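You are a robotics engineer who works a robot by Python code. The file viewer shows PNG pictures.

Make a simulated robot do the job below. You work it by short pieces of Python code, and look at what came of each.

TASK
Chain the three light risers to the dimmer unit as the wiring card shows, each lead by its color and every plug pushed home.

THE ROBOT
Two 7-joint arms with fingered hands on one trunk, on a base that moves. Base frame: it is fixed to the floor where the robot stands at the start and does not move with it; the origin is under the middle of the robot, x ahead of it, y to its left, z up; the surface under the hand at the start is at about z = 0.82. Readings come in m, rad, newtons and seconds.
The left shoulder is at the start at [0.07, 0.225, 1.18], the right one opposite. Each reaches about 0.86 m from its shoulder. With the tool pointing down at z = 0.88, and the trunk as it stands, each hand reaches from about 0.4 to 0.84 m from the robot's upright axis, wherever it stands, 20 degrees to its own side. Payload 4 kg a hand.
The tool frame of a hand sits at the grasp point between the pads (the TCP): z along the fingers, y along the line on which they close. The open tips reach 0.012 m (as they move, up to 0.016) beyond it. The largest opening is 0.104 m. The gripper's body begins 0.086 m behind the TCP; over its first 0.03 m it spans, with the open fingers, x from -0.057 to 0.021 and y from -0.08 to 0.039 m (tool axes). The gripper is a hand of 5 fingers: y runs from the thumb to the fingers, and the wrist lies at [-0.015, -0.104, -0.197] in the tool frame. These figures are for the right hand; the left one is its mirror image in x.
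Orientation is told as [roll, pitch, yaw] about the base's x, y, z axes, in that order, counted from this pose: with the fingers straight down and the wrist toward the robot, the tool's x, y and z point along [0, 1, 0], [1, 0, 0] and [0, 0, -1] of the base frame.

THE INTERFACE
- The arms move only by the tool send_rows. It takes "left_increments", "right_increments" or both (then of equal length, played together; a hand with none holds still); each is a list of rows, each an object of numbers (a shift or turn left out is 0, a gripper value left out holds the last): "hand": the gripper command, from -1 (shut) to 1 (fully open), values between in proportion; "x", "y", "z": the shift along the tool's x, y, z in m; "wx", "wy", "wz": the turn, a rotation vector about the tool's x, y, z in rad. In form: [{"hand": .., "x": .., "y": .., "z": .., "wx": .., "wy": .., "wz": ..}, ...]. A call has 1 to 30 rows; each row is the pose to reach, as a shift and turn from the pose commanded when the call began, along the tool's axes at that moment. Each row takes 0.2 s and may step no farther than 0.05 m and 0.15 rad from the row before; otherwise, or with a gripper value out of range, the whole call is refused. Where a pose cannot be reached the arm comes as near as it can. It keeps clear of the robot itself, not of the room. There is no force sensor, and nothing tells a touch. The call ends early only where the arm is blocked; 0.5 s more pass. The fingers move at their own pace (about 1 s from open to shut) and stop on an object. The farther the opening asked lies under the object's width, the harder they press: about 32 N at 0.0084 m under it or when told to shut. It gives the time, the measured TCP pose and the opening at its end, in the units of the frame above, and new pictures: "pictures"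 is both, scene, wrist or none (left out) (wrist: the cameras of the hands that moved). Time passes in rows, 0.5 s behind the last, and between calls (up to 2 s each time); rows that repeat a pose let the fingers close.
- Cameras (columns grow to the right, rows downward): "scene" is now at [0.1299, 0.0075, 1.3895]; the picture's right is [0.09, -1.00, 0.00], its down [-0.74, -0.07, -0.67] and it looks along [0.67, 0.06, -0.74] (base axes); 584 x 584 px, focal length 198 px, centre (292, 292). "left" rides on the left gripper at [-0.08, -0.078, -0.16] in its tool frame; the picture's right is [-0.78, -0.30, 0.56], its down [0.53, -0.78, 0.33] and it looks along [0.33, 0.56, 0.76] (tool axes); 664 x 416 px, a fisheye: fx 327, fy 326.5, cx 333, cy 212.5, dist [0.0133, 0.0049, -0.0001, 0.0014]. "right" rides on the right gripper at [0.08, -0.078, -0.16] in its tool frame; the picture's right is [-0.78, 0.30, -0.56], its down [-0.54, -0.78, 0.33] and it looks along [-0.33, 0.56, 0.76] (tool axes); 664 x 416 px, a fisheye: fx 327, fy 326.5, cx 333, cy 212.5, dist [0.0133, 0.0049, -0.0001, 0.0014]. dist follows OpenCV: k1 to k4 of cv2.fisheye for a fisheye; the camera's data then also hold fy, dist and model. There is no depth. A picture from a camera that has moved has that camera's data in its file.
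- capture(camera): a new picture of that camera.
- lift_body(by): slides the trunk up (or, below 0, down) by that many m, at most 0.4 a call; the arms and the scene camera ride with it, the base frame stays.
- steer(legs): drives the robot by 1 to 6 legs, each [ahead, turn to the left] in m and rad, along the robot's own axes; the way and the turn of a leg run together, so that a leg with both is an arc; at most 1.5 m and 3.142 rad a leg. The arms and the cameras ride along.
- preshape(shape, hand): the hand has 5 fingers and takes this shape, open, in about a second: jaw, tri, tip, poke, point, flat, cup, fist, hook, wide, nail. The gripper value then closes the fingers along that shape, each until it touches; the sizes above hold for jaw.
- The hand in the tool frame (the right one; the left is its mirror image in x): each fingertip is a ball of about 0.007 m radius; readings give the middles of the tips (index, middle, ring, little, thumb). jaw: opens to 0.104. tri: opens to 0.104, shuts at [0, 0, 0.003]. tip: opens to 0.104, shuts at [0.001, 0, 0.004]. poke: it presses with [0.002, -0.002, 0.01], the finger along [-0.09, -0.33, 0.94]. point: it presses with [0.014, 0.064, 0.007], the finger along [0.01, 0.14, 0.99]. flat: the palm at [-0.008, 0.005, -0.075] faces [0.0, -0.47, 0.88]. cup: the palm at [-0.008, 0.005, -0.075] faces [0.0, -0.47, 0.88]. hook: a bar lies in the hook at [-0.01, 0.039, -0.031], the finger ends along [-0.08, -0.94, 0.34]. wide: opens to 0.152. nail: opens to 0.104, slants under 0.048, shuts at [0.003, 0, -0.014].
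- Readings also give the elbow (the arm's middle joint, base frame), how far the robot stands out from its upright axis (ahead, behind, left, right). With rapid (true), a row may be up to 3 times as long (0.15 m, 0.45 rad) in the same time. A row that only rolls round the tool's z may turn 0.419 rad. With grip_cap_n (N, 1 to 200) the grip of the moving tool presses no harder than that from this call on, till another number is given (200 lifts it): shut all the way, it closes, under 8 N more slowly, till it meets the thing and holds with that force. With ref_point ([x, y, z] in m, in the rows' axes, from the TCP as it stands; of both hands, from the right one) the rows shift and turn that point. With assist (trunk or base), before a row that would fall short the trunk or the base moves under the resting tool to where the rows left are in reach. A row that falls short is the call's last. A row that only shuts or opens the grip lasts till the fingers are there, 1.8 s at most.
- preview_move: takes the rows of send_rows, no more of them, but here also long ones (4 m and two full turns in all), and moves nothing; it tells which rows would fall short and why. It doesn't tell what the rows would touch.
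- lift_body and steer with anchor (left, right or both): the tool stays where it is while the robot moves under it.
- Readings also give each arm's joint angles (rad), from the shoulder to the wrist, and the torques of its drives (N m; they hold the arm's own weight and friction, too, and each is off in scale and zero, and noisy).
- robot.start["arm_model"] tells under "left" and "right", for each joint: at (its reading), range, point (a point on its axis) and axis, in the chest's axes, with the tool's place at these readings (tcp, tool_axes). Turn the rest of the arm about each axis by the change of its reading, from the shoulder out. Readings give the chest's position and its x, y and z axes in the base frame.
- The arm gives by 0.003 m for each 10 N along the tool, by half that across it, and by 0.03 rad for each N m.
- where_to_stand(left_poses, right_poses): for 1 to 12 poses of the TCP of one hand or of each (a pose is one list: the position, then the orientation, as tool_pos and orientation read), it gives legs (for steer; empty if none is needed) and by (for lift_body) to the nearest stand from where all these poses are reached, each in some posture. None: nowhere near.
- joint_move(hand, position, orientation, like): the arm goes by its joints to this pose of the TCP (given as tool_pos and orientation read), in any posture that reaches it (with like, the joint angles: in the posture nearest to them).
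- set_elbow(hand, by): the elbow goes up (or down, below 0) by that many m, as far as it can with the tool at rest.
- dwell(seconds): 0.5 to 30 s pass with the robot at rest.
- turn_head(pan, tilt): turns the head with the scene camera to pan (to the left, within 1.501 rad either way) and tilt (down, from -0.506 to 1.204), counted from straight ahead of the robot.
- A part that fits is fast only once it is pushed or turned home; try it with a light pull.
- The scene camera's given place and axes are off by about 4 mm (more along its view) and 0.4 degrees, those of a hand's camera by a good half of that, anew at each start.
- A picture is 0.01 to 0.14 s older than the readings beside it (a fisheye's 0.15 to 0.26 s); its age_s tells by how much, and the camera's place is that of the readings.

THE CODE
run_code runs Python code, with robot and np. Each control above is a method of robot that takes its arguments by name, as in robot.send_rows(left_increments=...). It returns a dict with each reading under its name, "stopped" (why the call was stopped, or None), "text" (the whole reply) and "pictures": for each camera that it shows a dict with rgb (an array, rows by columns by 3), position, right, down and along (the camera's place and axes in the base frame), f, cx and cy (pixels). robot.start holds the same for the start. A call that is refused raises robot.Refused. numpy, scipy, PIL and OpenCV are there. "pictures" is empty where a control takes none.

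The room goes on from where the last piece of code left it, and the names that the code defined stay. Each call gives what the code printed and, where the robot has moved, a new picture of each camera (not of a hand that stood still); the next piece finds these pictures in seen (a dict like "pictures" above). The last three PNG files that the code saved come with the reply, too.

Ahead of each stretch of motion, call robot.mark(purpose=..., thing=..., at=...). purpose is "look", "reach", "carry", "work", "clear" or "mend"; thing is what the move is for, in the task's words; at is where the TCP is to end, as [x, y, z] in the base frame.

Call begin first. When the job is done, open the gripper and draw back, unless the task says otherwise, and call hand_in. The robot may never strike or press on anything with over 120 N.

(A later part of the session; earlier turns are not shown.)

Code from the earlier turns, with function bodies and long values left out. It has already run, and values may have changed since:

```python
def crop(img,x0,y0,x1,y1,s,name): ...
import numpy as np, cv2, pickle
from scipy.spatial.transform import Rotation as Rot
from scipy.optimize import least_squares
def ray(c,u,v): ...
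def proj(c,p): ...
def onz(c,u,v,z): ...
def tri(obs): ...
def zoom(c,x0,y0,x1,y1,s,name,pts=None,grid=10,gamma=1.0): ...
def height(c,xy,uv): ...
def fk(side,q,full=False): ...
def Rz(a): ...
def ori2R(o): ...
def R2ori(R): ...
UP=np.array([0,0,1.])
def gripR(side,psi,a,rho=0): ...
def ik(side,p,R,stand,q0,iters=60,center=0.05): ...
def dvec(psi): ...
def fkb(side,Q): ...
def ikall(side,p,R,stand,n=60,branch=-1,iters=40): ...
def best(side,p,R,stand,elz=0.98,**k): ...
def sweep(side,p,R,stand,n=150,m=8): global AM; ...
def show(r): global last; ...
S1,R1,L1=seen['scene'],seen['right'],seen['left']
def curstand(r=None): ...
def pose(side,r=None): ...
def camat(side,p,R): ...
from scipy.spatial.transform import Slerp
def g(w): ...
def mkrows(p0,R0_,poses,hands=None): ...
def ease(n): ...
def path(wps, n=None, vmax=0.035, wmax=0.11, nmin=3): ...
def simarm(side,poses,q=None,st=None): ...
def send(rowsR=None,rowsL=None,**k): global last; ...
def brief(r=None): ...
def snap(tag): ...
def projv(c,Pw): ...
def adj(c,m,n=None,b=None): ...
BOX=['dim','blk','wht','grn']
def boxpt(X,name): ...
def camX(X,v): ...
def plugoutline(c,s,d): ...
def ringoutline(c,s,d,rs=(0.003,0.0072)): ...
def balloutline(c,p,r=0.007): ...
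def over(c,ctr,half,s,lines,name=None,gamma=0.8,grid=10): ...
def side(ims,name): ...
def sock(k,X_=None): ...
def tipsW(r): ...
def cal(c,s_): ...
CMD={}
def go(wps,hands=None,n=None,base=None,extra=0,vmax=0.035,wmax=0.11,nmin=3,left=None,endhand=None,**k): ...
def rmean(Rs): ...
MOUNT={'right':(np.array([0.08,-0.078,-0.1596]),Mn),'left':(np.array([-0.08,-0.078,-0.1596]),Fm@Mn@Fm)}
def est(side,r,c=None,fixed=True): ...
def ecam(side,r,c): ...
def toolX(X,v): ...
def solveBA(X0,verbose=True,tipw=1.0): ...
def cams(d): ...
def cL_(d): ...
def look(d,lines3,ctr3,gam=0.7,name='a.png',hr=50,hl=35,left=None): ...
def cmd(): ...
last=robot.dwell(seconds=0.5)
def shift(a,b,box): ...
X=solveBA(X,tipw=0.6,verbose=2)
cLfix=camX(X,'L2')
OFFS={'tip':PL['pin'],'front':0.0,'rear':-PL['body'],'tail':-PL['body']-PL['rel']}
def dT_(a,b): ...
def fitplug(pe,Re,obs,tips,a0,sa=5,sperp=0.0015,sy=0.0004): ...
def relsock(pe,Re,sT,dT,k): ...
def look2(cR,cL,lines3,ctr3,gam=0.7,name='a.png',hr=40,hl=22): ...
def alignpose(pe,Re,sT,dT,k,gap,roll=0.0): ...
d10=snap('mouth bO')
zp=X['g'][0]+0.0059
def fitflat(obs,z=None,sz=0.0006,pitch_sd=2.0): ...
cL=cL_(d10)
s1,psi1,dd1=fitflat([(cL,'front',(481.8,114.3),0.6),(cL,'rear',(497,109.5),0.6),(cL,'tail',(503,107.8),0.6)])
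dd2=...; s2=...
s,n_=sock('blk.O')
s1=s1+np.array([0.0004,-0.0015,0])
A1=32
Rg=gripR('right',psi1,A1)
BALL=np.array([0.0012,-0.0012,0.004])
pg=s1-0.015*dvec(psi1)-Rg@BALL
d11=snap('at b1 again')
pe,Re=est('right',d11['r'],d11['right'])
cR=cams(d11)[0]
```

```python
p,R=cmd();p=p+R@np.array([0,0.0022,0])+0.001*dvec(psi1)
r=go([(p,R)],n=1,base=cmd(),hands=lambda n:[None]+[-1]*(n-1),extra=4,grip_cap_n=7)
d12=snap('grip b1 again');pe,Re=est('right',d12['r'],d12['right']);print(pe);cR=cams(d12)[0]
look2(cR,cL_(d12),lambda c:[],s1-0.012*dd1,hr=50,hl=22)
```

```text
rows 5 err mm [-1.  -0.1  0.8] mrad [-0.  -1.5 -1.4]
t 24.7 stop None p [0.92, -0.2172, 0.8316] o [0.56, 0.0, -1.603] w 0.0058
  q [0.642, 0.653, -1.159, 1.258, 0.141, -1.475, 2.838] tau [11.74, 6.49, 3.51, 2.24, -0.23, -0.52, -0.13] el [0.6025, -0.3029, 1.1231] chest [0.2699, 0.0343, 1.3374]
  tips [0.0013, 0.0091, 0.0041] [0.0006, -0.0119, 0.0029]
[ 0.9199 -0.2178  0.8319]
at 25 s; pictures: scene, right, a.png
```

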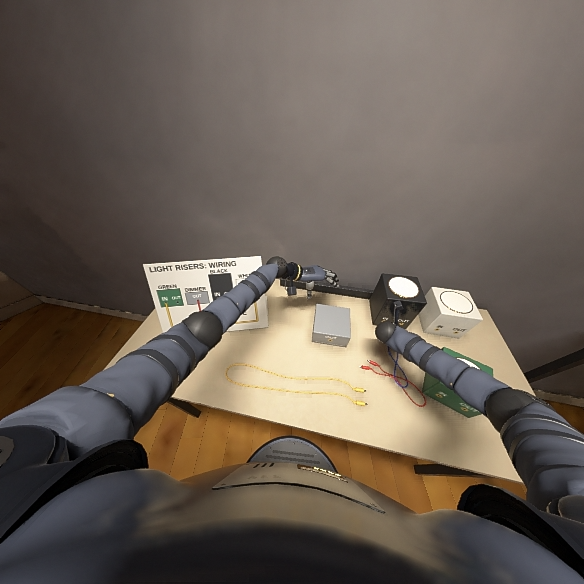

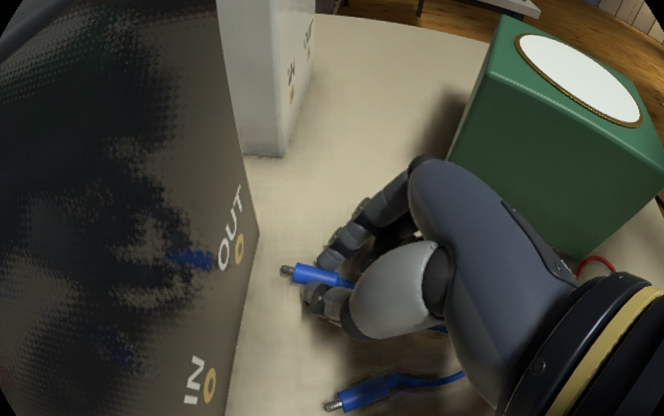

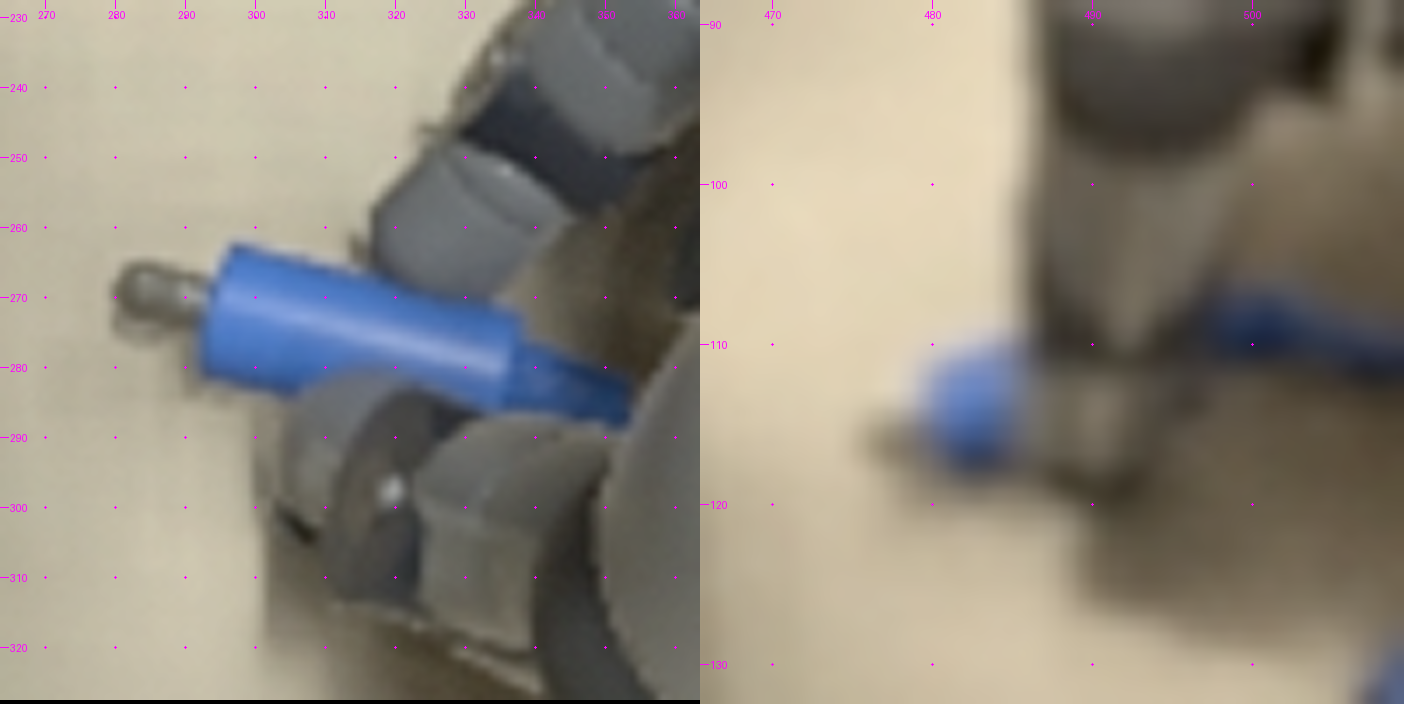

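```python
sT,dT=fitplug(pe,Re,[(cR,'tip',(279.8,268.8),0.5),(cR,'front',(294.4,271.8),0.5),(cR,'rear',(336.7,280.8),0.7),(cLfix,'tip',(475.3,116.3),0.6),(cLfix,'front',(481,114.2),0.9)],last['right_fingertips'],A1)
sT=sT+np.array([0,0,0.0006])
pa_,Ra_=alignpose(pe,Re,sT,dT,'blk.O',0.004)
robot.mark(purpose='carry',thing='blue plug to black OUT',at=[float(x) for x in pa_])
off=pe-CMD['p']
r=go([(pe*0.8+pa_*0.2+UP*0.012,Re),(pa_,Ra_)],base=cmd(),n=5,extra=1)
d13=snap('mouth bO');pe,Re=est('right',d13['r'],d13['right']);print(pe,pa_);cR=cams(d13)[0]
relsock(pe,Re,sT,dT,'blk.O')
look2(cR,cL_(d13),lambda c:plugoutline(c,pe+Re@sT,Re@dT)+ringoutline(c,s,n_,(0.003,0.008)),s-0.015*n_,hr=40,hl=18)
look2(cR,cL_(d13),lambda c:[],s-0.015*n_,hr=40,hl=18,name='b.png')
```

```text
shoulder [ 0.0148 -0.0039  0.0128] pitch,yaw [30.1261 -7.5101] sd [0.32 0.37 0.77] [2.9 1.4] res [ 0.3 -0.1  0.   0.1 -0.4 -0.7  0.2 -0.2 -0.1  0.2 -0.7  0.7 -0.4] grip behind 0.0168 off [-0.0006 -0.0003  0.0009]
rows 6 err mm [0.8 0.4 0.5] mrad [-7.4  2.3  1.9]
t 26.4 stop None p [0.9338, -0.2104, 0.8667] o [0.524, -0.014, -1.517] w 0.0
  q [0.686, 0.702, -1.143, 1.347, 0.176, -1.501, 2.707] tau [13.32, 7.07, 4.67, 2.91, -0.77, -0.44, 0.01] el [0.6112, -0.319, 1.1384] chest [0.2703, 0.034, 1.3374]
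  tips [0.0018, 0.0037, 0.0043] [0.0004, -0.0054, 0.0039]
[ 0.9332 -0.2111  0.8669] [ 0.933  -0.2108  0.8662]
tip rel socket: along -4.0 left -0.3 up 0.6 mm; yaw 0.1 pitch -0.2 deg
at 27 s; pictures: scene, right, a.png, b.png
```

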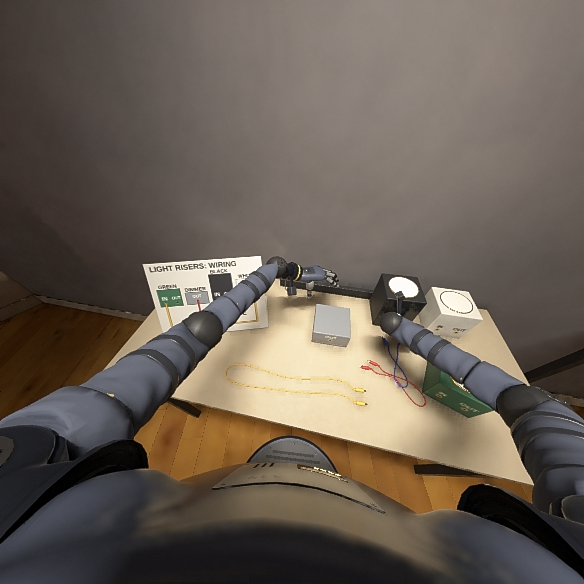

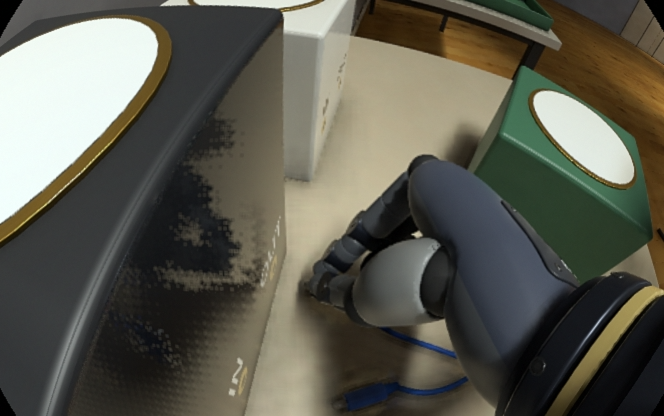

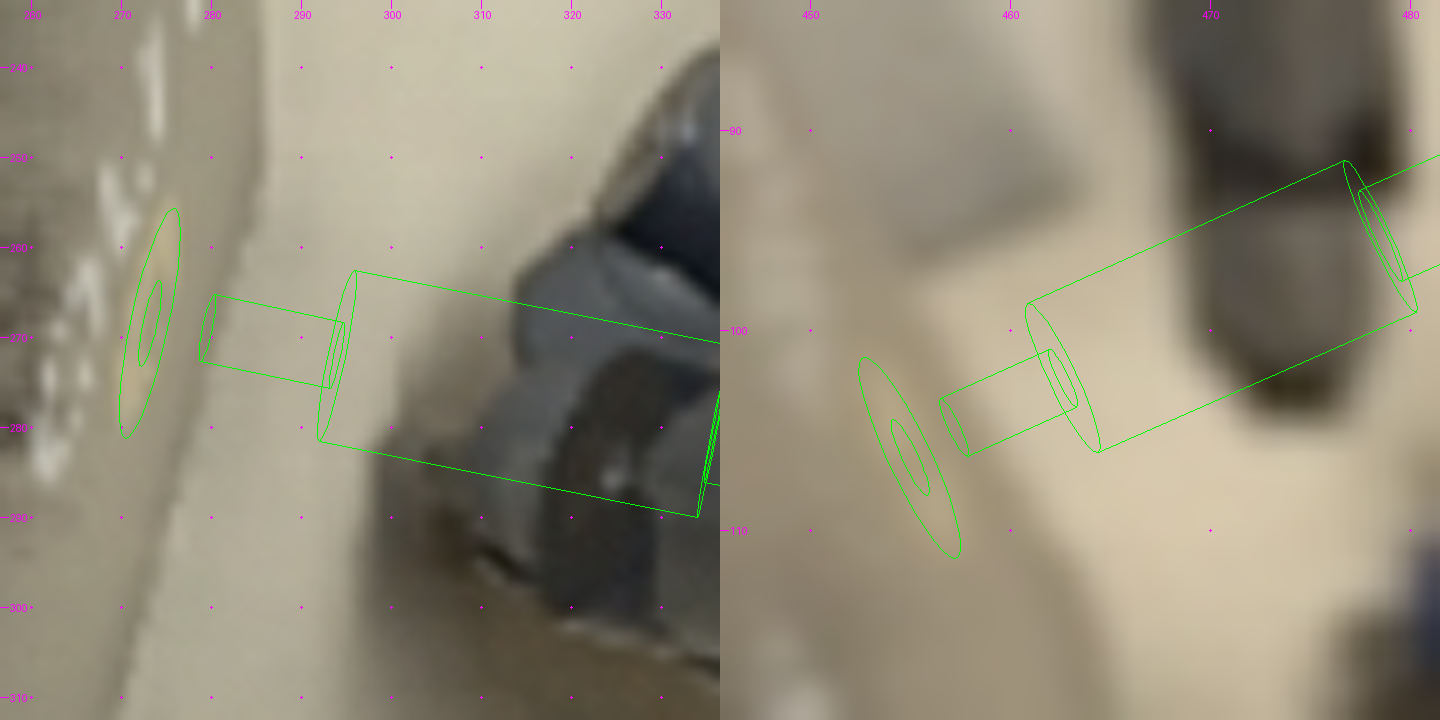

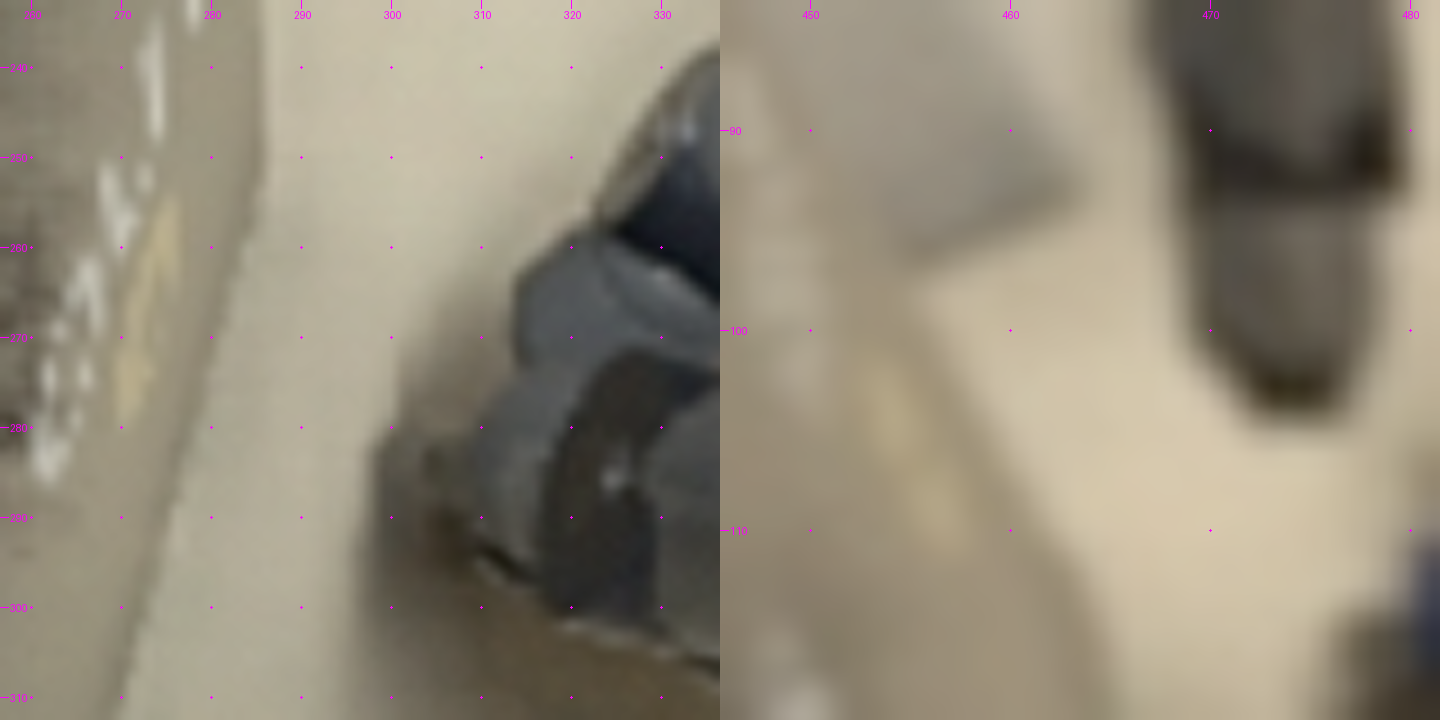

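```python
zoom(d13['left'],455,85,560,155,12,'a.png',gamma=0.6)
zoom(d13['right'],310,300,480,416,7,'b.png',gamma=0.5)
```

```text
at 27 s; pictures: a.png, b.png
```

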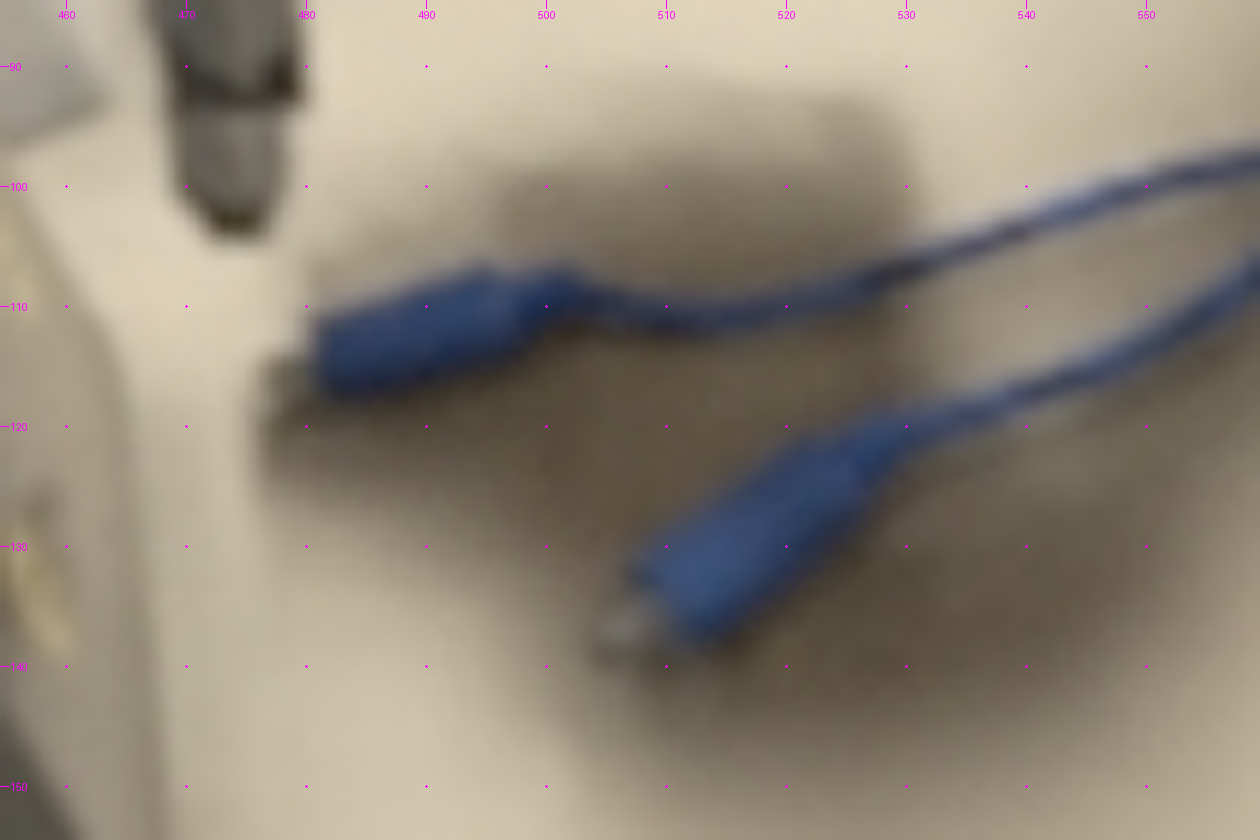

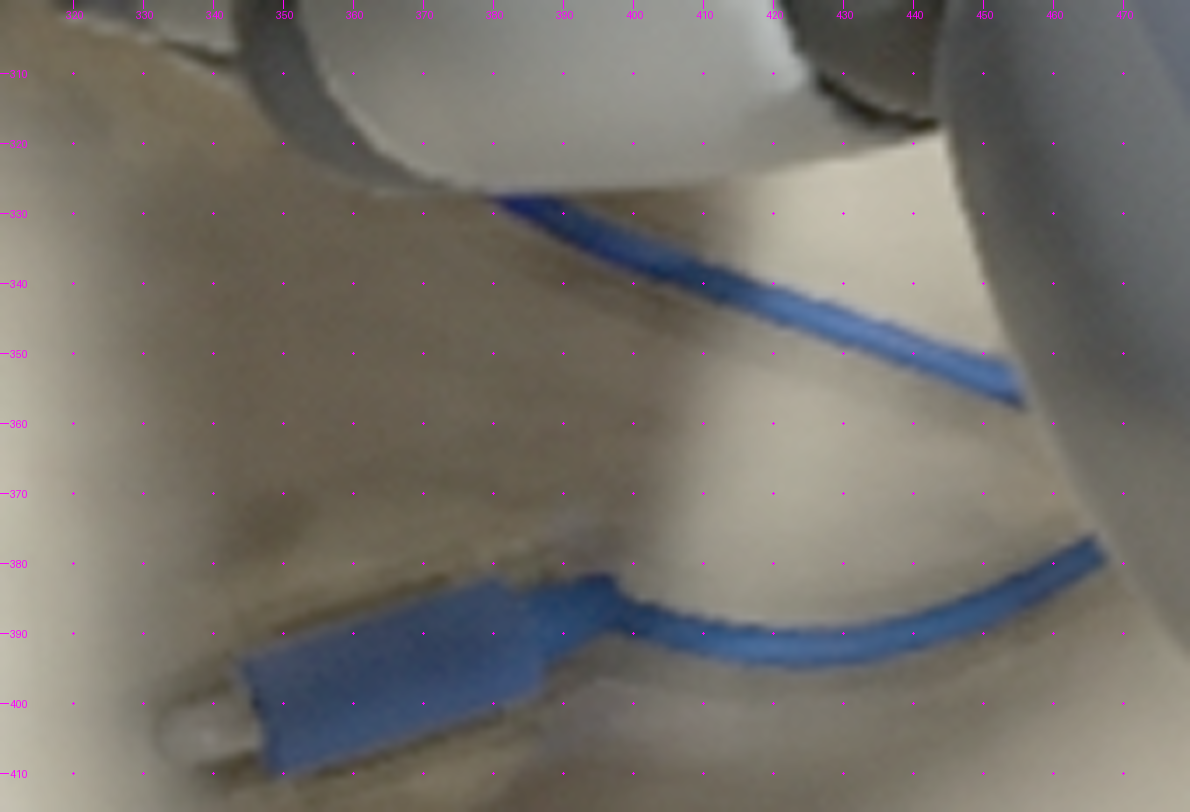

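```python
def housing(c,h):
    return np.array([c['position']+a*h[0]*c['right']+b*h[1]*c['down']+e*c['along'] for a in(-1,1) for b in(-1,1) for e in (h[2],h[3])])
Sx=dict(S1);pts=[proj(S1,p)-np.array([1.4,1.7]) for p in housing(R1,(0.018,0.013,0.002,-0.024))]
im=zoom(S1,385,160,445,215,12,None,pts=pts,gamma=0.7)
pts=[proj(S1,p)-np.array([1.4,1.7]) for p in housing(L1,(0.018,0.013,0.002,-0.024))]
im2=zoom(S1,185,85,245,140,12,None,pts=pts,gamma=0.7)
side([im,im2],'a.png')
cL=cL_(d13);cR=cams(d13)[0]
zp=0.829
s2,psi2,dd2=fitflat([(cL,'front',(510,135),0.6),(cL,'rear',(524.5,124.5),0.6),(cL,'tail',(530,121),0.6),(cR,'front',(346.3,402.2),0.6),(cR,'rear',(384.6,390.3),0.6),(cR,'tail',(397.5,385.5),0.8)],sz=0.002)
s1,psi1,dd1=fitflat([(cL,'front',(481.3,114.7),0.6),(cL,'rear',(497,110),0.6),(cL,'tail',(503,108.3),0.6)])
```

```text
shoulder [ 0.8928 -0.148   0.828 ] yaw,pitch [36.3916  1.3452] res [-0.5  0.6 -0.1  0.2 -0.  -0.8  0.5 -0.1 -0.7  0.1  0.7  0.1 -0.7  0.7]
shoulder [ 0.9387 -0.2135  0.829 ] yaw,pitch [-0.9765 -0.1832] res [-0.1 -0.  -0.1  0.1  0.2 -0.1 -0.  -0.1]
at 27 s; pictures: a.png
```

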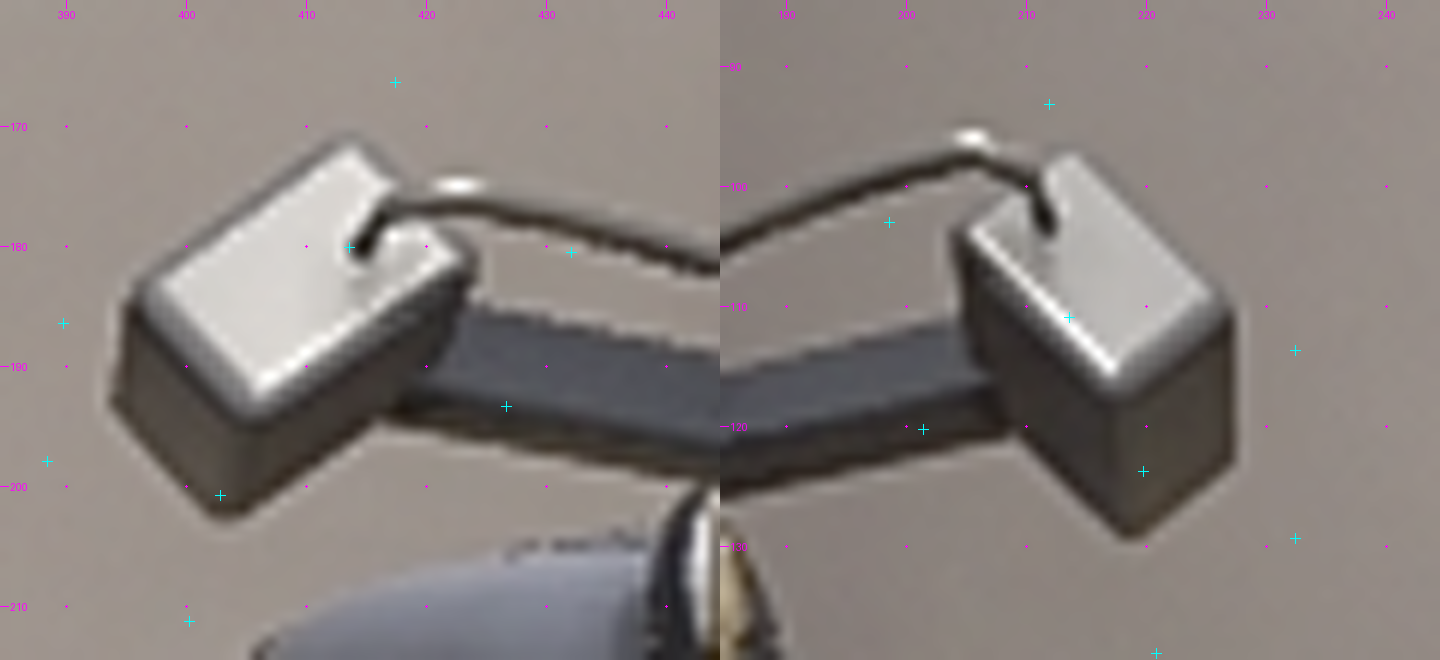

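```python
camc=MOUNT['right'][0]-0.012*MOUNT['right'][1][:,2];WR=np.array([-0.015,-0.104,-0.197]);AX7=np.array([0,0.602,0.7986])
SPH=[('cam',camc,0.023)]+[('brk',camc+(WR+0.04*AX7-camc)*t,0.011) for t in (0.25,0.45,0.65)]
SPH+=[('wrist',WR,0.047),('wrist2',WR+0.045*AX7,0.04),('ring',WR+0.085*AX7,0.037)]
for x in (0.006,-0.018,-0.042):
    for t in np.linspace(0,1,4): SPH.append(('palm',np.array([x,-0.04+0.06*t,-0.125+0.05*t]),0.0155))
SPH+=[('mcp',np.array([0.012,0.02,-0.072]),0.012),('thb',np.array([0.0,-0.04,-0.08]),0.02),('thb2',np.array([0.002,-0.035,-0.045]),0.012),('idx',np.array([0.006,0.03,-0.035]),0.010),
 ('mid',np.array([-0.01,0.028,-0.036]),0.010),('rng',np.array([-0.028,0.026,-0.04]),0.010),('lit',np.array([-0.046,0.02,-0.048]),0.010)]
def boxdist(P_,b):
    x,y,yaw,h=X[b];zt,s_=X['g'][:2];q=(np.atleast_2d(P_)-np.array([x,y,zt]))@Rz(yaw)-np.array([s_/2,0,h/2])
    e=np.abs(q)-np.array([s_/2+0.0008,s_/2+0.0008,h/2+0.001])
    return np.linalg.norm(np.maximum(e,0),axis=1)+np.minimum(e.max(1),0)
def clear(poses,top=3):
    out={}
    C=np.array([s_[1] for s_ in SPH]);rad=np.array([s_[2] for s_ in SPH])
    for p,R in poses:
        Pw=C@R.T+p
        for b in BOX+['table']:
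            dd=(Pw[:,2]-X['g'][0] if b=='table' else boxdist(Pw,b))-rad;i=dd.argmin()
            if b not in out or dd[i]<out[b][0]: out[b]=(round(float(dd[i]),4),SPH[i][0])
    return sorted(out.items(),key=lambda t:t[1][0])[:top]
A2=10;NAIL=np.array([0.003,0,-0.012])
Rg=gripR('right',psi2,A2);pg=s2-0.018*dvec(psi2)-Rg@NAIL;print(pg,clear([(pg,Rg)]))
pu=pg+UP*0.05
pa=path([(pe,Re),(pu,Rg)]);print(clear(pa),len(pa))
robot.mark(purpose='mend',thing='blue plug: take the nail grip',at=[float(x) for x in pg])
r=go([(pu,Rg)],base=(pe,Re),n=7)
last=robot.preshape(shape='nail',hand='right');brief();print(last['right_fingertips'])
d14=snap('nail open')
```

```text
[ 0.8776 -0.1591  0.8157] [('table', (0.015, 'mid')), ('blk', (0.0557, 'idx')), ('grn', (0.0817, 'palm'))]
[('blk', (0.0411, 'idx')), ('table', (0.0534, 'lit')), ('grn', (0.0595, 'palm'))] 7
rows 7 err mm [-1.9  0.3 -0.6] mrad [ 2.1 -2.8 -2.4]
t 28.5 stop None p [0.8757, -0.1588, 0.8651] o [0.178, 0.0, -0.938] w 0.0
  q [0.731, 0.81, -1.267, 1.59, 0.332, -1.429, 2.183] tau [12.8, 6.1, 5.24, 2.66, -0.65, -0.35, 0.01] el [0.6076, -0.344, 1.1621] chest [0.2703, 0.0339, 1.3377]
  tips [0.0028, 0.0043, 0.004] [-0.0012, -0.0052, 0.0034]
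t 29.4 stop None p [0.876, -0.1588, 0.865] o [0.176, -0.001, -0.942] w 0.0951
  q [0.731, 0.81, -1.265, 1.588, 0.332, -1.429, 2.185] tau [12.61, 6.5, 5.24, 2.92, -0.63, -0.36, 0.01] el [0.6076, -0.344, 1.1621] chest [0.2703, 0.034, 1.3377]
  tips [-0.0002, 0.0563, 0.003] [0.0012, -0.0566, 0.0016]
[[-0.0002, 0.0563, 0.003], [-0.0087, -0.0039, -0.0482], [-0.0247, -0.007, -0.056], [-0.0364, -0.0085, -0.0629], [0.0012, -0.0566, 0.0016]]
at 30 s; pictures: scene, right
```

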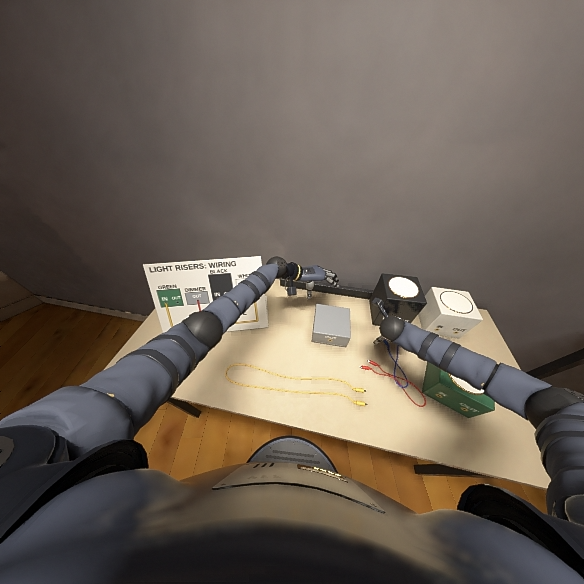

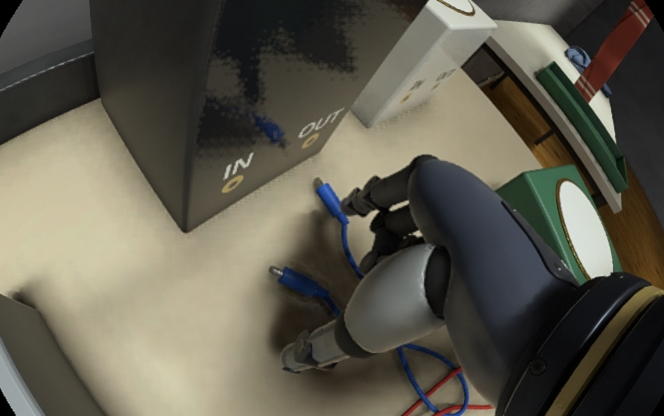

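```python
p,R=cmd()
robot.mark(purpose='reach',thing='blue lead, first plug',at=[float(x) for x in pg])
r=go([(np.r_[pg[:2],0.846],Rg)],base=cmd(),n=4,extra=2,hands=g(0.024),grip_cap_n=200);print(last['right_fingertips'])
d15=snap('nail 24');pe,Re=est('right',d15['r'],d15['right']);print(pe);cR=cams(d15)[0]
tw=[pe+Re@np.array(last['right_fingertips'][i]) for i in (0,4)]
look2(cR,cL_(d15),lambda c:plugoutline(c,s2,dd2)+balloutline(c,tw[0])+balloutline(c,tw[1]),(tw[0]+tw[1])/2,hr=70,hl=45,gam=0.55)
```

```text
rows 6 err mm [-0.3 -0.3 -0.9] mrad [ 0.1 -1.8 -6.4]
t 31.2 stop None p [0.8773, -0.1594, 0.8451] o [0.176, -0.001, -0.942] w 0.026
  q [0.709, 0.782, -1.271, 1.531, 0.307, -1.388, 2.194] tau [13.06, 7.08, 4.84, 2.99, -0.66, -0.36, -0.02] el [0.6107, -0.339, 1.1531] chest [0.2704, 0.034, 1.3377]
  tips [0.0018, 0.0187, -0.014] [0.0025, -0.0209, -0.0152]
[[0.0018, 0.0187, -0.014], [-0.0086, -0.0045, -0.0471], [-0.0249, -0.0079, -0.0542], [-0.0367, -0.0073, -0.0618], [0.0025, -0.0209, -0.0152]]
[ 0.8772 -0.1588  0.8453]
at 31 s; pictures: scene, right, a.png
```

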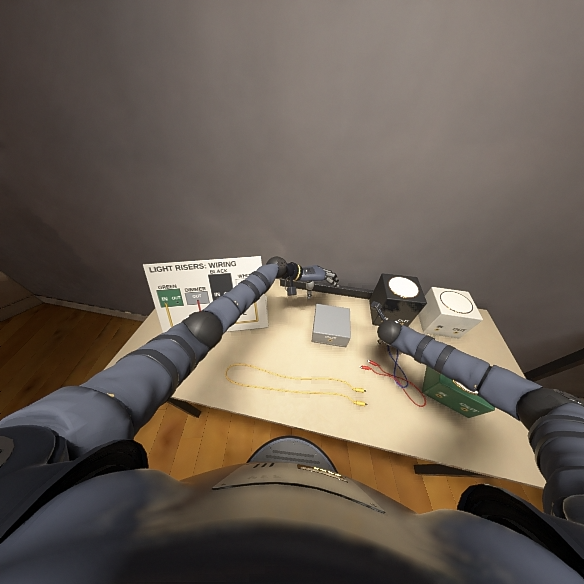

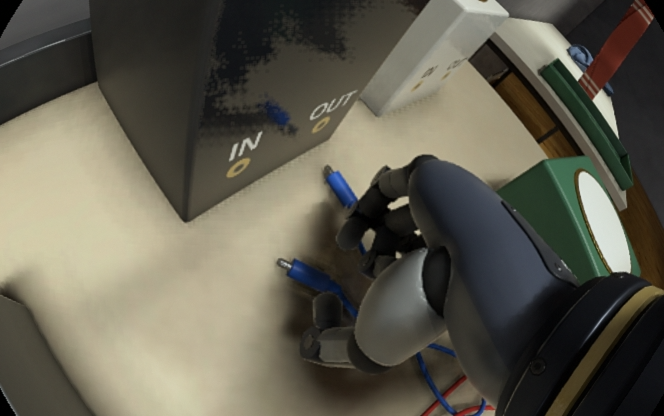

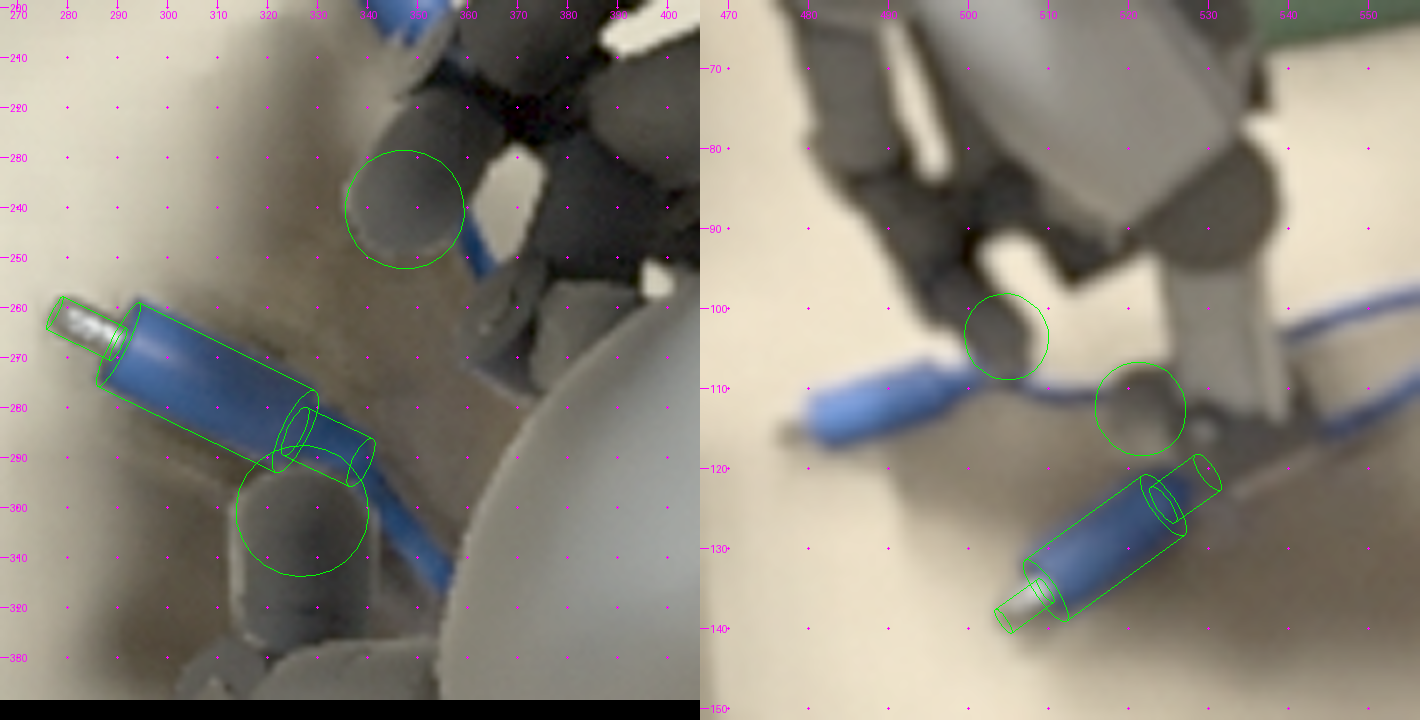

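```python
NAIL=np.array([0.0024,-0.001,-0.0146])
pg=s2-0.018*dvec(psi2)-Rg@NAIL;pg[2]=0.814;print(pg)
r=go([(pg+UP*0.01,Rg),(pg,Rg)],base=(pe,Re),n=5,extra=1)
d16=snap('nail down');pe,Re=est('right',d16['r'],d16['right']);print(pe);cR=cams(d16)[0]
tw=[pe+Re@np.array(last['right_fingertips'][i]) for i in (0,4)]
look2(cR,cL_(d16),lambda c:plugoutline(c,s2,dd2),(tw[0]+tw[1])/2,hr=60,hl=36,gam=0.55)
```

```text
[ 0.879  -0.1593  0.814 ]
rows 6 err mm [0.3 0.4 0.7] mrad [ 1.9 -4.2  3.6]
t 32.9 stop None p [0.8793, -0.1589, 0.8147] o [0.179, -0.001, -0.932] w 0.024
  q [0.675, 0.735, -1.278, 1.428, 0.269, -1.311, 2.199] tau [12.47, 6.34, 4.78, 2.73, -0.63, -0.28, -0.09] el [0.6045, -0.326, 1.1376] chest [0.2703, 0.034, 1.3377]
  tips [0.0018, 0.0187, -0.014] [0.0024, -0.0191, -0.0159]
[ 0.8793 -0.1591  0.8141]
at 33 s; pictures: scene, right, a.png
```

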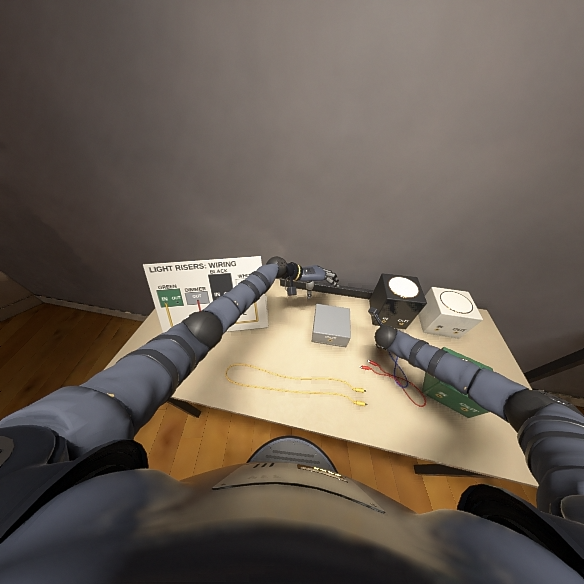

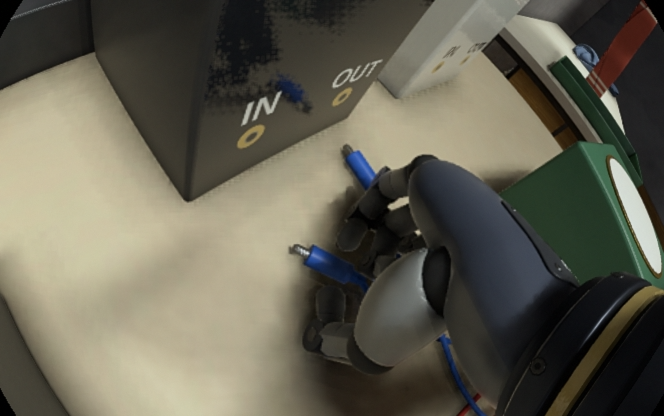

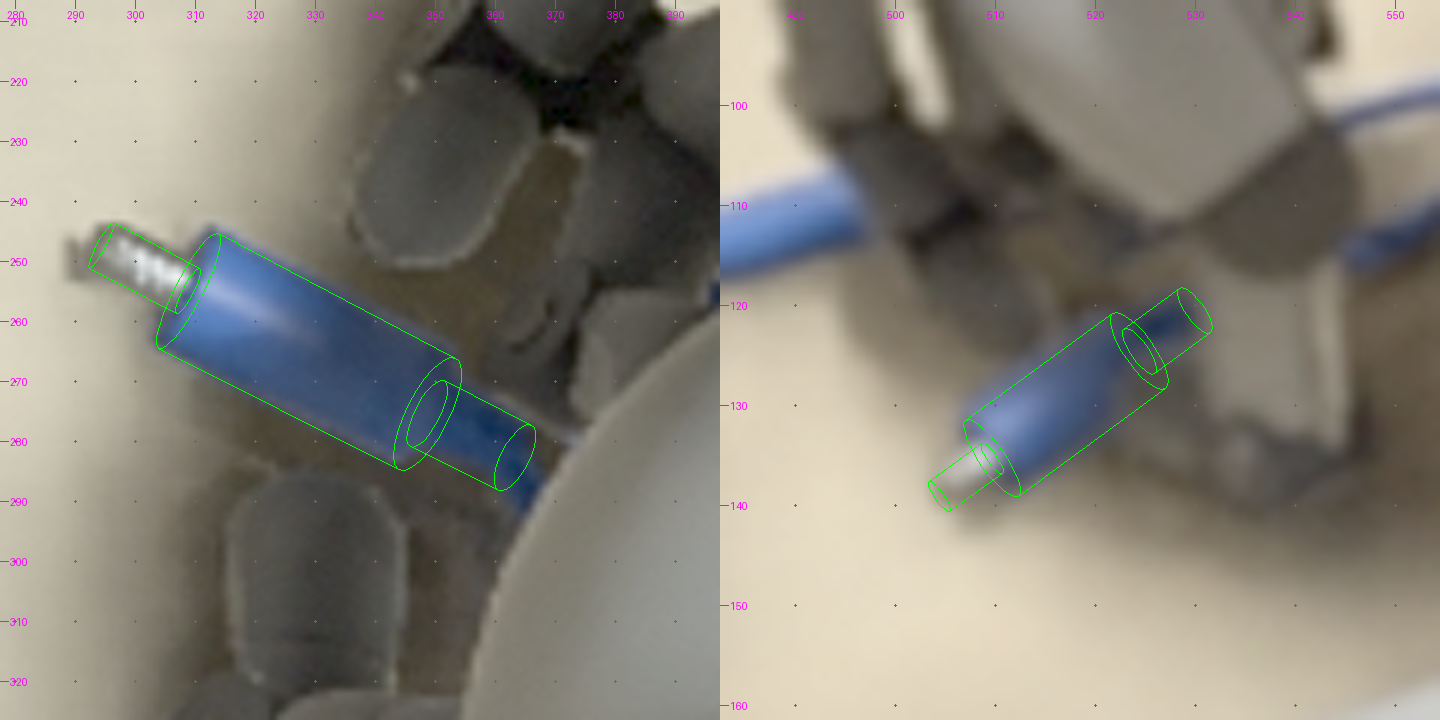

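```python
p,R=cmd();p=p-UP*0.0015+R@np.array([0,0.0005,0])
r=go([(p,R)],n=1,base=cmd(),hands=lambda n:[None]+[-1]*(n-1),extra=5,grip_cap_n=5)
d17=snap('nail grip');pe,Re=est('right',d17['r'],d17['right']);print(pe);cR=cams(d17)[0]
tw=[pe+Re@np.array(last['right_fingertips'][i]) for i in (0,4)]
look2(cR,cL_(d17),lambda c:plugoutline(c,s2,dd2),(tw[0]+tw[1])/2,hr=60,hl=36,gam=0.55)
```

```text
rows 6 err mm [1.2 0.5 0.5] mrad [ 1.9 -4.2  3.6]
t 34.8 stop None p [0.8805, -0.1592, 0.813] o [0.179, -0.001, -0.932] w 0.0078
  q [0.675, 0.733, -1.278, 1.422, 0.267, -1.309, 2.199] tau [12.57, 6.68, 4.65, 2.92, -0.62, -0.33, -0.01] el [0.6045, -0.326, 1.1376] chest [0.2703, 0.034, 1.3377]
  tips [0.0041, 0.0101, -0.0136] [0.0024, -0.013, -0.0162]
[ 0.8798 -0.1595  0.8129]
at 35 s; pictures: scene, right, a.png
```

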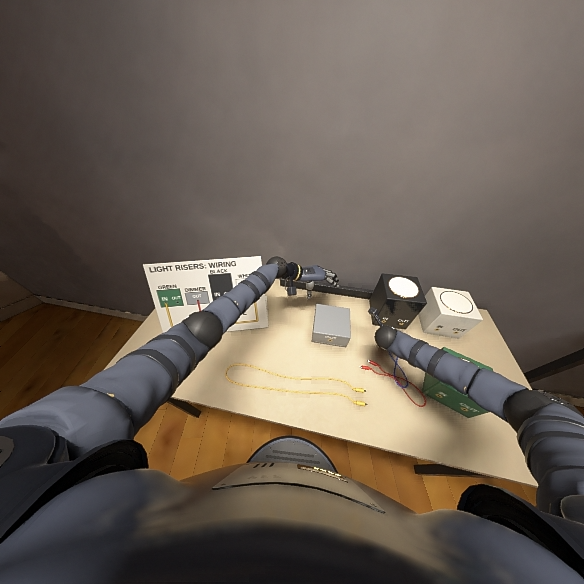

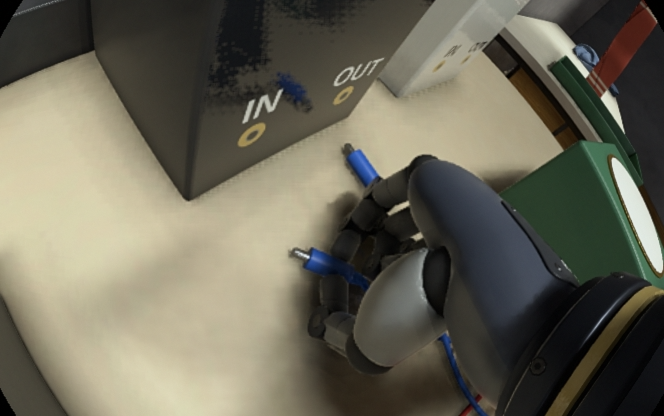

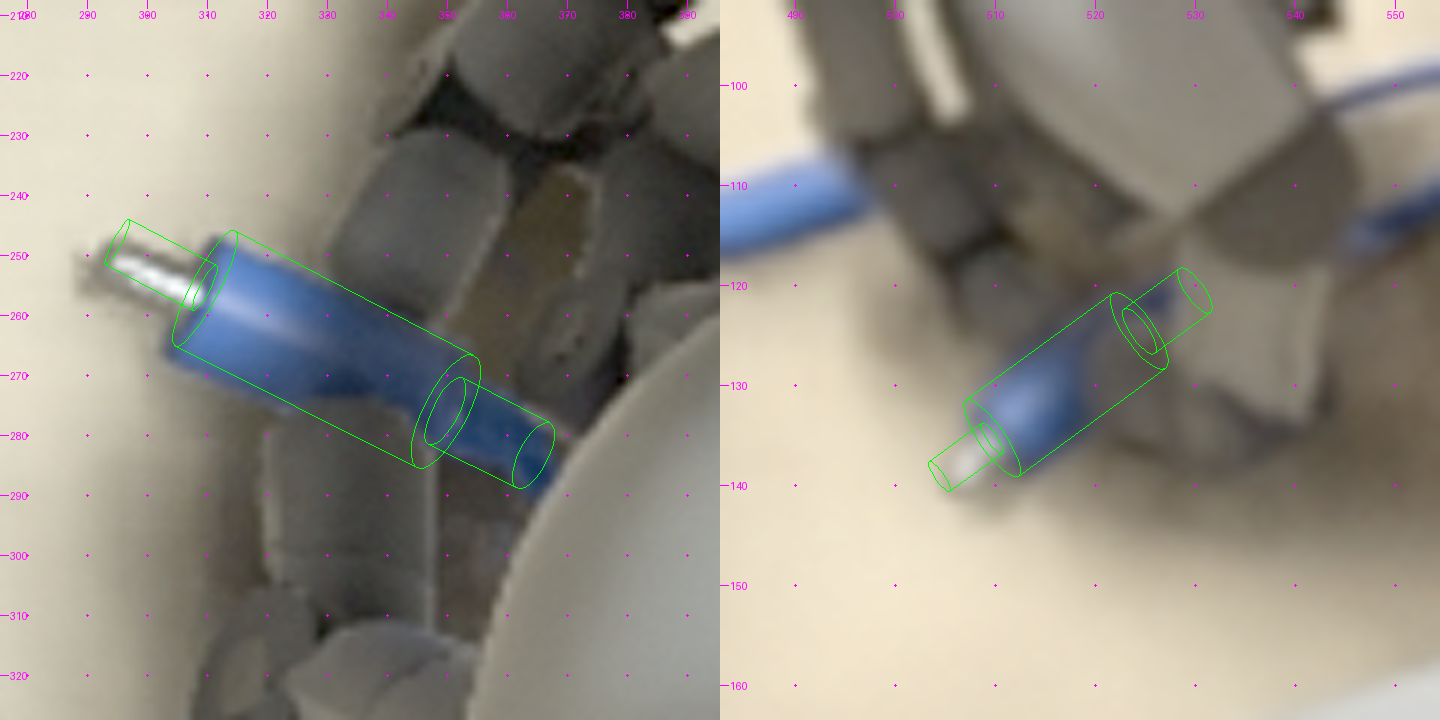

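```python
sT,dT=fitplug(pe,Re,[(cR,'tip',(291.7,249.6),0.7),(cR,'front',(307.3,257.2),0.5),(cR,'rear',(349,277.3),0.8),(cLfix,'tip',(505,140.3),0.7),(cLfix,'front',(510.3,135.8),0.9)],last['right_fingertips'],A2,sa=2)
for roll in (0,15,25,35):
    for gap in (0.02,0.012,-0.009):
        pa_,Ra_=alignpose(pe,Re,sT,dT,'wht.I',gap,roll)
        q,e,m,el=ik('right',pa_,Ra_,curstand(),last['right_joint angles'],center=0.01)
        print(roll,gap,pa_,clear([(pa_,Ra_)]),np.round(q,2))
```

```text
shoulder [ 0.02   -0.0023 -0.0105] pitch,yaw [10.6777 -1.125 ] sd [0.37 0.44 0.78] [1.6 1.2] res [ 1.2  0.4  0.2 -0.4 -0.7 -1.4 -0.   0.4 -0.3  0.8 -1.4  0.8  0.3] grip behind 0.0173 off [-0.0002 -0.0006  0.0012]
0 0.02 [ 0.9389 -0.3466  0.848 ] [('grn', (0.0097, 'palm')), ('blk', (0.0116, 'cam')), ('wht', (0.0374, 'mcp'))] [ 0.74  0.82 -1.09  1.06  0.47 -1.3   2.18]
0 0.012 [ 0.9468 -0.3454  0.848 ] [('blk', (0.0118, 'cam')), ('grn', (0.016, 'palm')), ('wht', (0.0294, 'mcp'))] [ 0.76  0.8  -1.09  1.01  0.47 -1.28  2.16]
0 -0.009 [ 0.9676 -0.3425  0.848 ] [('wht', (0.0084, 'mcp')), ('blk', (0.0123, 'cam')), ('grn', (0.0341, 'palm'))] [ 0.81  0.73 -1.1   0.87  0.47 -1.24  2.11]
15 0.02 [ 0.9384 -0.3429  0.8479] [('grn', (0.0175, 'palm')), ('wht', (0.0374, 'mcp')), ('table', (0.0388, 'mid'))] [ 0.74  0.89 -1.04  1.03  0.77 -1.15  2.02]
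15 0.012 [ 0.9463 -0.3418  0.8479] [('grn', (0.024, 'palm')), ('wht', (0.0294, 'mcp')), ('table', (0.0388, 'mid'))] [ 0.76  0.87 -1.04  0.98  0.77 -1.15  2.  ]
15 -0.009 [ 0.9671 -0.3388  0.8479] [('wht', (0.0084, 'mcp')), ('table', (0.0388, 'mid')), ('grn', (0.0423, 'palm'))] [ 0.82  0.79 -1.05  0.84  0.77 -1.13  1.93]
25 0.02 [ 0.938  -0.3405  0.8484] [('grn', (0.0213, 'palm')), ('table', (0.0328, 'mid')), ('wht', (0.0374, 'mcp'))] [ 0.74  0.91 -1.01  0.95  0.99 -1.08  1.86]
25 0.012 [ 0.946  -0.3394  0.8484] [('grn', (0.0282, 'palm')), ('wht', (0.0294, 'mcp')), ('table', (0.0328, 'mid'))] [ 0.77  0.89 -1.01  0.9   0.99 -1.08  1.83]
25 -0.009 [ 0.9668 -0.3364  0.8484] [('wht', (0.0084, 'mcp')), ('table', (0.0328, 'mid')), ('grn', (0.0469, 'palm'))] [ 0.83  0.8  -1.01  0.75  0.99 -1.07  1.76]
35 0.02 [ 0.9377 -0.3382  0.8493] [('grn', (0.0245, 'palm')), ('table', (0.0266, 'mid')), ('wht', (0.0374, 'mcp'))] [ 0.75  0.91 -0.98  0.83  1.23 -1.05  1.65]
35 0.012 [ 0.9456 -0.3371  0.8493] [('table', (0.0266, 'mid')), ('wht', (0.0294, 'mcp')), ('grn', (0.0318, 'palm'))] [ 0.78  0.87 -0.98  0.77  1.23 -1.05  1.62]
35 -0.009 [ 0.9664 -0.3341  0.8493] [('wht', (0.0084, 'mcp')), ('table', (0.0266, 'mid')), ('grn', (0.051, 'palm'))] [ 0.86  0.78 -0.97  0.58  1.22 -1.06  1.52]
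at 35 s; pictures: none, as the robot has not moved
```

```python
def mixR(A,B,t): return Slerp([0,1],Rot.from_matrix([A,B]))(t).as_matrix()
pa_,Ra_=alignpose(pe,Re,sT,dT,'wht.I',0.018,20)
p,R=cmd()
lift=[(p+UP*0.007*i,R) for i in (1,2,3)]
mid=(np.array([0.897,-0.255,0.853]),mixR(R,Ra_,0.6))
pa=lift+path([lift[-1],mid,(pa_,Ra_)],n=12)
print(clear(pa));print([np.round(x[0],2) for x in simarm('right',pa)][-1])
```

```text
[('grn', (-0.0176, 'palm')), ('table', (0.0188, 'mid')), ('blk', (0.0322, 'cam'))]
[ 0.72  0.89 -0.96  0.98  0.84 -1.13  1.92]
at 35 s; pictures: none, as the robot has not moved
```

```python
bestp=None
for x in (0.91,0.92,0.93,0.94):
  for y in (-0.23,-0.25,-0.27):
    for z in (0.855,0.87,0.885):
      for t in (0.6,0.8):
        mid=(np.array([x,y,z]),mixR(R,Ra_,t))
        pa=path([lift[-1],mid,(pa_,Ra_)],n=12)
        c=clear(pa[2:])[0];sc=min(c[1][0],0.02)-0.1*(z-0.855)
        if bestp is None or sc>bestp[0]: bestp=(sc,c,x,y,z,t,pa)
print(bestp[:6]);pa=lift+bestp[6];print(clear(pa))
```

```text
(0.0174, ('grn', (0.0189, 'palm')), 0.94, -0.27, 0.87, 0.6)
[('table', (0.0188, 'mid')), ('grn', (0.0189, 'palm')), ('wht', (0.0198, 'idx'))]
at 35 s; pictures: none, as the robot has not moved
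```

```python
def play(pa,hands=None,base=None,left=None,**k):
    p0,R0_=base if base is not None else cmd()
    rl=None
    if left is not None: rl=mkrows(*pose('left'),path([pose('left')]+list(left),n=len(pa)))
    r=send(mkrows(p0,R0_,pa,hands),rl,**k);CMD['p'],CMD['R']=pa[-1]
    p,R=pose('right');print('rows',len(pa),'err mm',np.round((p-CMD['p'])*1000,1),'mrad',np.round(Rot.from_matrix(R@CMD['R'].T).as_rotvec()*1000,1));brief()
    return r
robot.mark(purpose='carry',thing='blue plug to white IN',at=[float(x) for x in pa_])
r=play(pa+[pa[-1]])
d18=snap('pre wI');pe,Re=est('right',d18['r'],d18['right']);print(pe,pa_);cR=cams(d18)[0]
s,n_=sock('wht.I');relsock(pe,Re,sT,dT,'wht.I')
look2(cR,cL_(d18),lambda c:plugoutline(c,pe+Re@sT,Re@dT)+ringoutline(c,s,n_,(0.003,0.008)),s-0.028*n_,hr=60,hl=22,gam=0.6)
look2(cR,cL_(d18),lambda c:[],s-0.028*n_,hr=60,hl=22,name='b.png',gam=0.6)
```

```text
rows 16 err mm [-0.2  1.5 -1.4] mrad [2.4 3.4 7.3]
t 38.2 stop None p [0.94, -0.3399, 0.8467] o [0.176, 0.349, -1.444] w 0.0073
  q [0.728, 0.892, -0.988, 0.981, 0.862, -1.121, 1.925] tau [13.7, 10.23, 4.48, 2.29, -0.45, -0.01, 0.01] el [0.6036, -0.3706, 1.1804] chest [0.2722, 0.0346, 1.3398]
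  tips [0.0041, 0.0101, -0.0136] [0.0032, -0.0127, -0.0152]
[ 0.9403 -0.3409  0.8468] [ 0.9402 -0.3414  0.8481]
tip rel socket: along -17.8 left 0.7 up -1.4 mm; yaw 0.3 pitch -0.2 deg
at 38 s; pictures: scene, right, a.png, b.png
```

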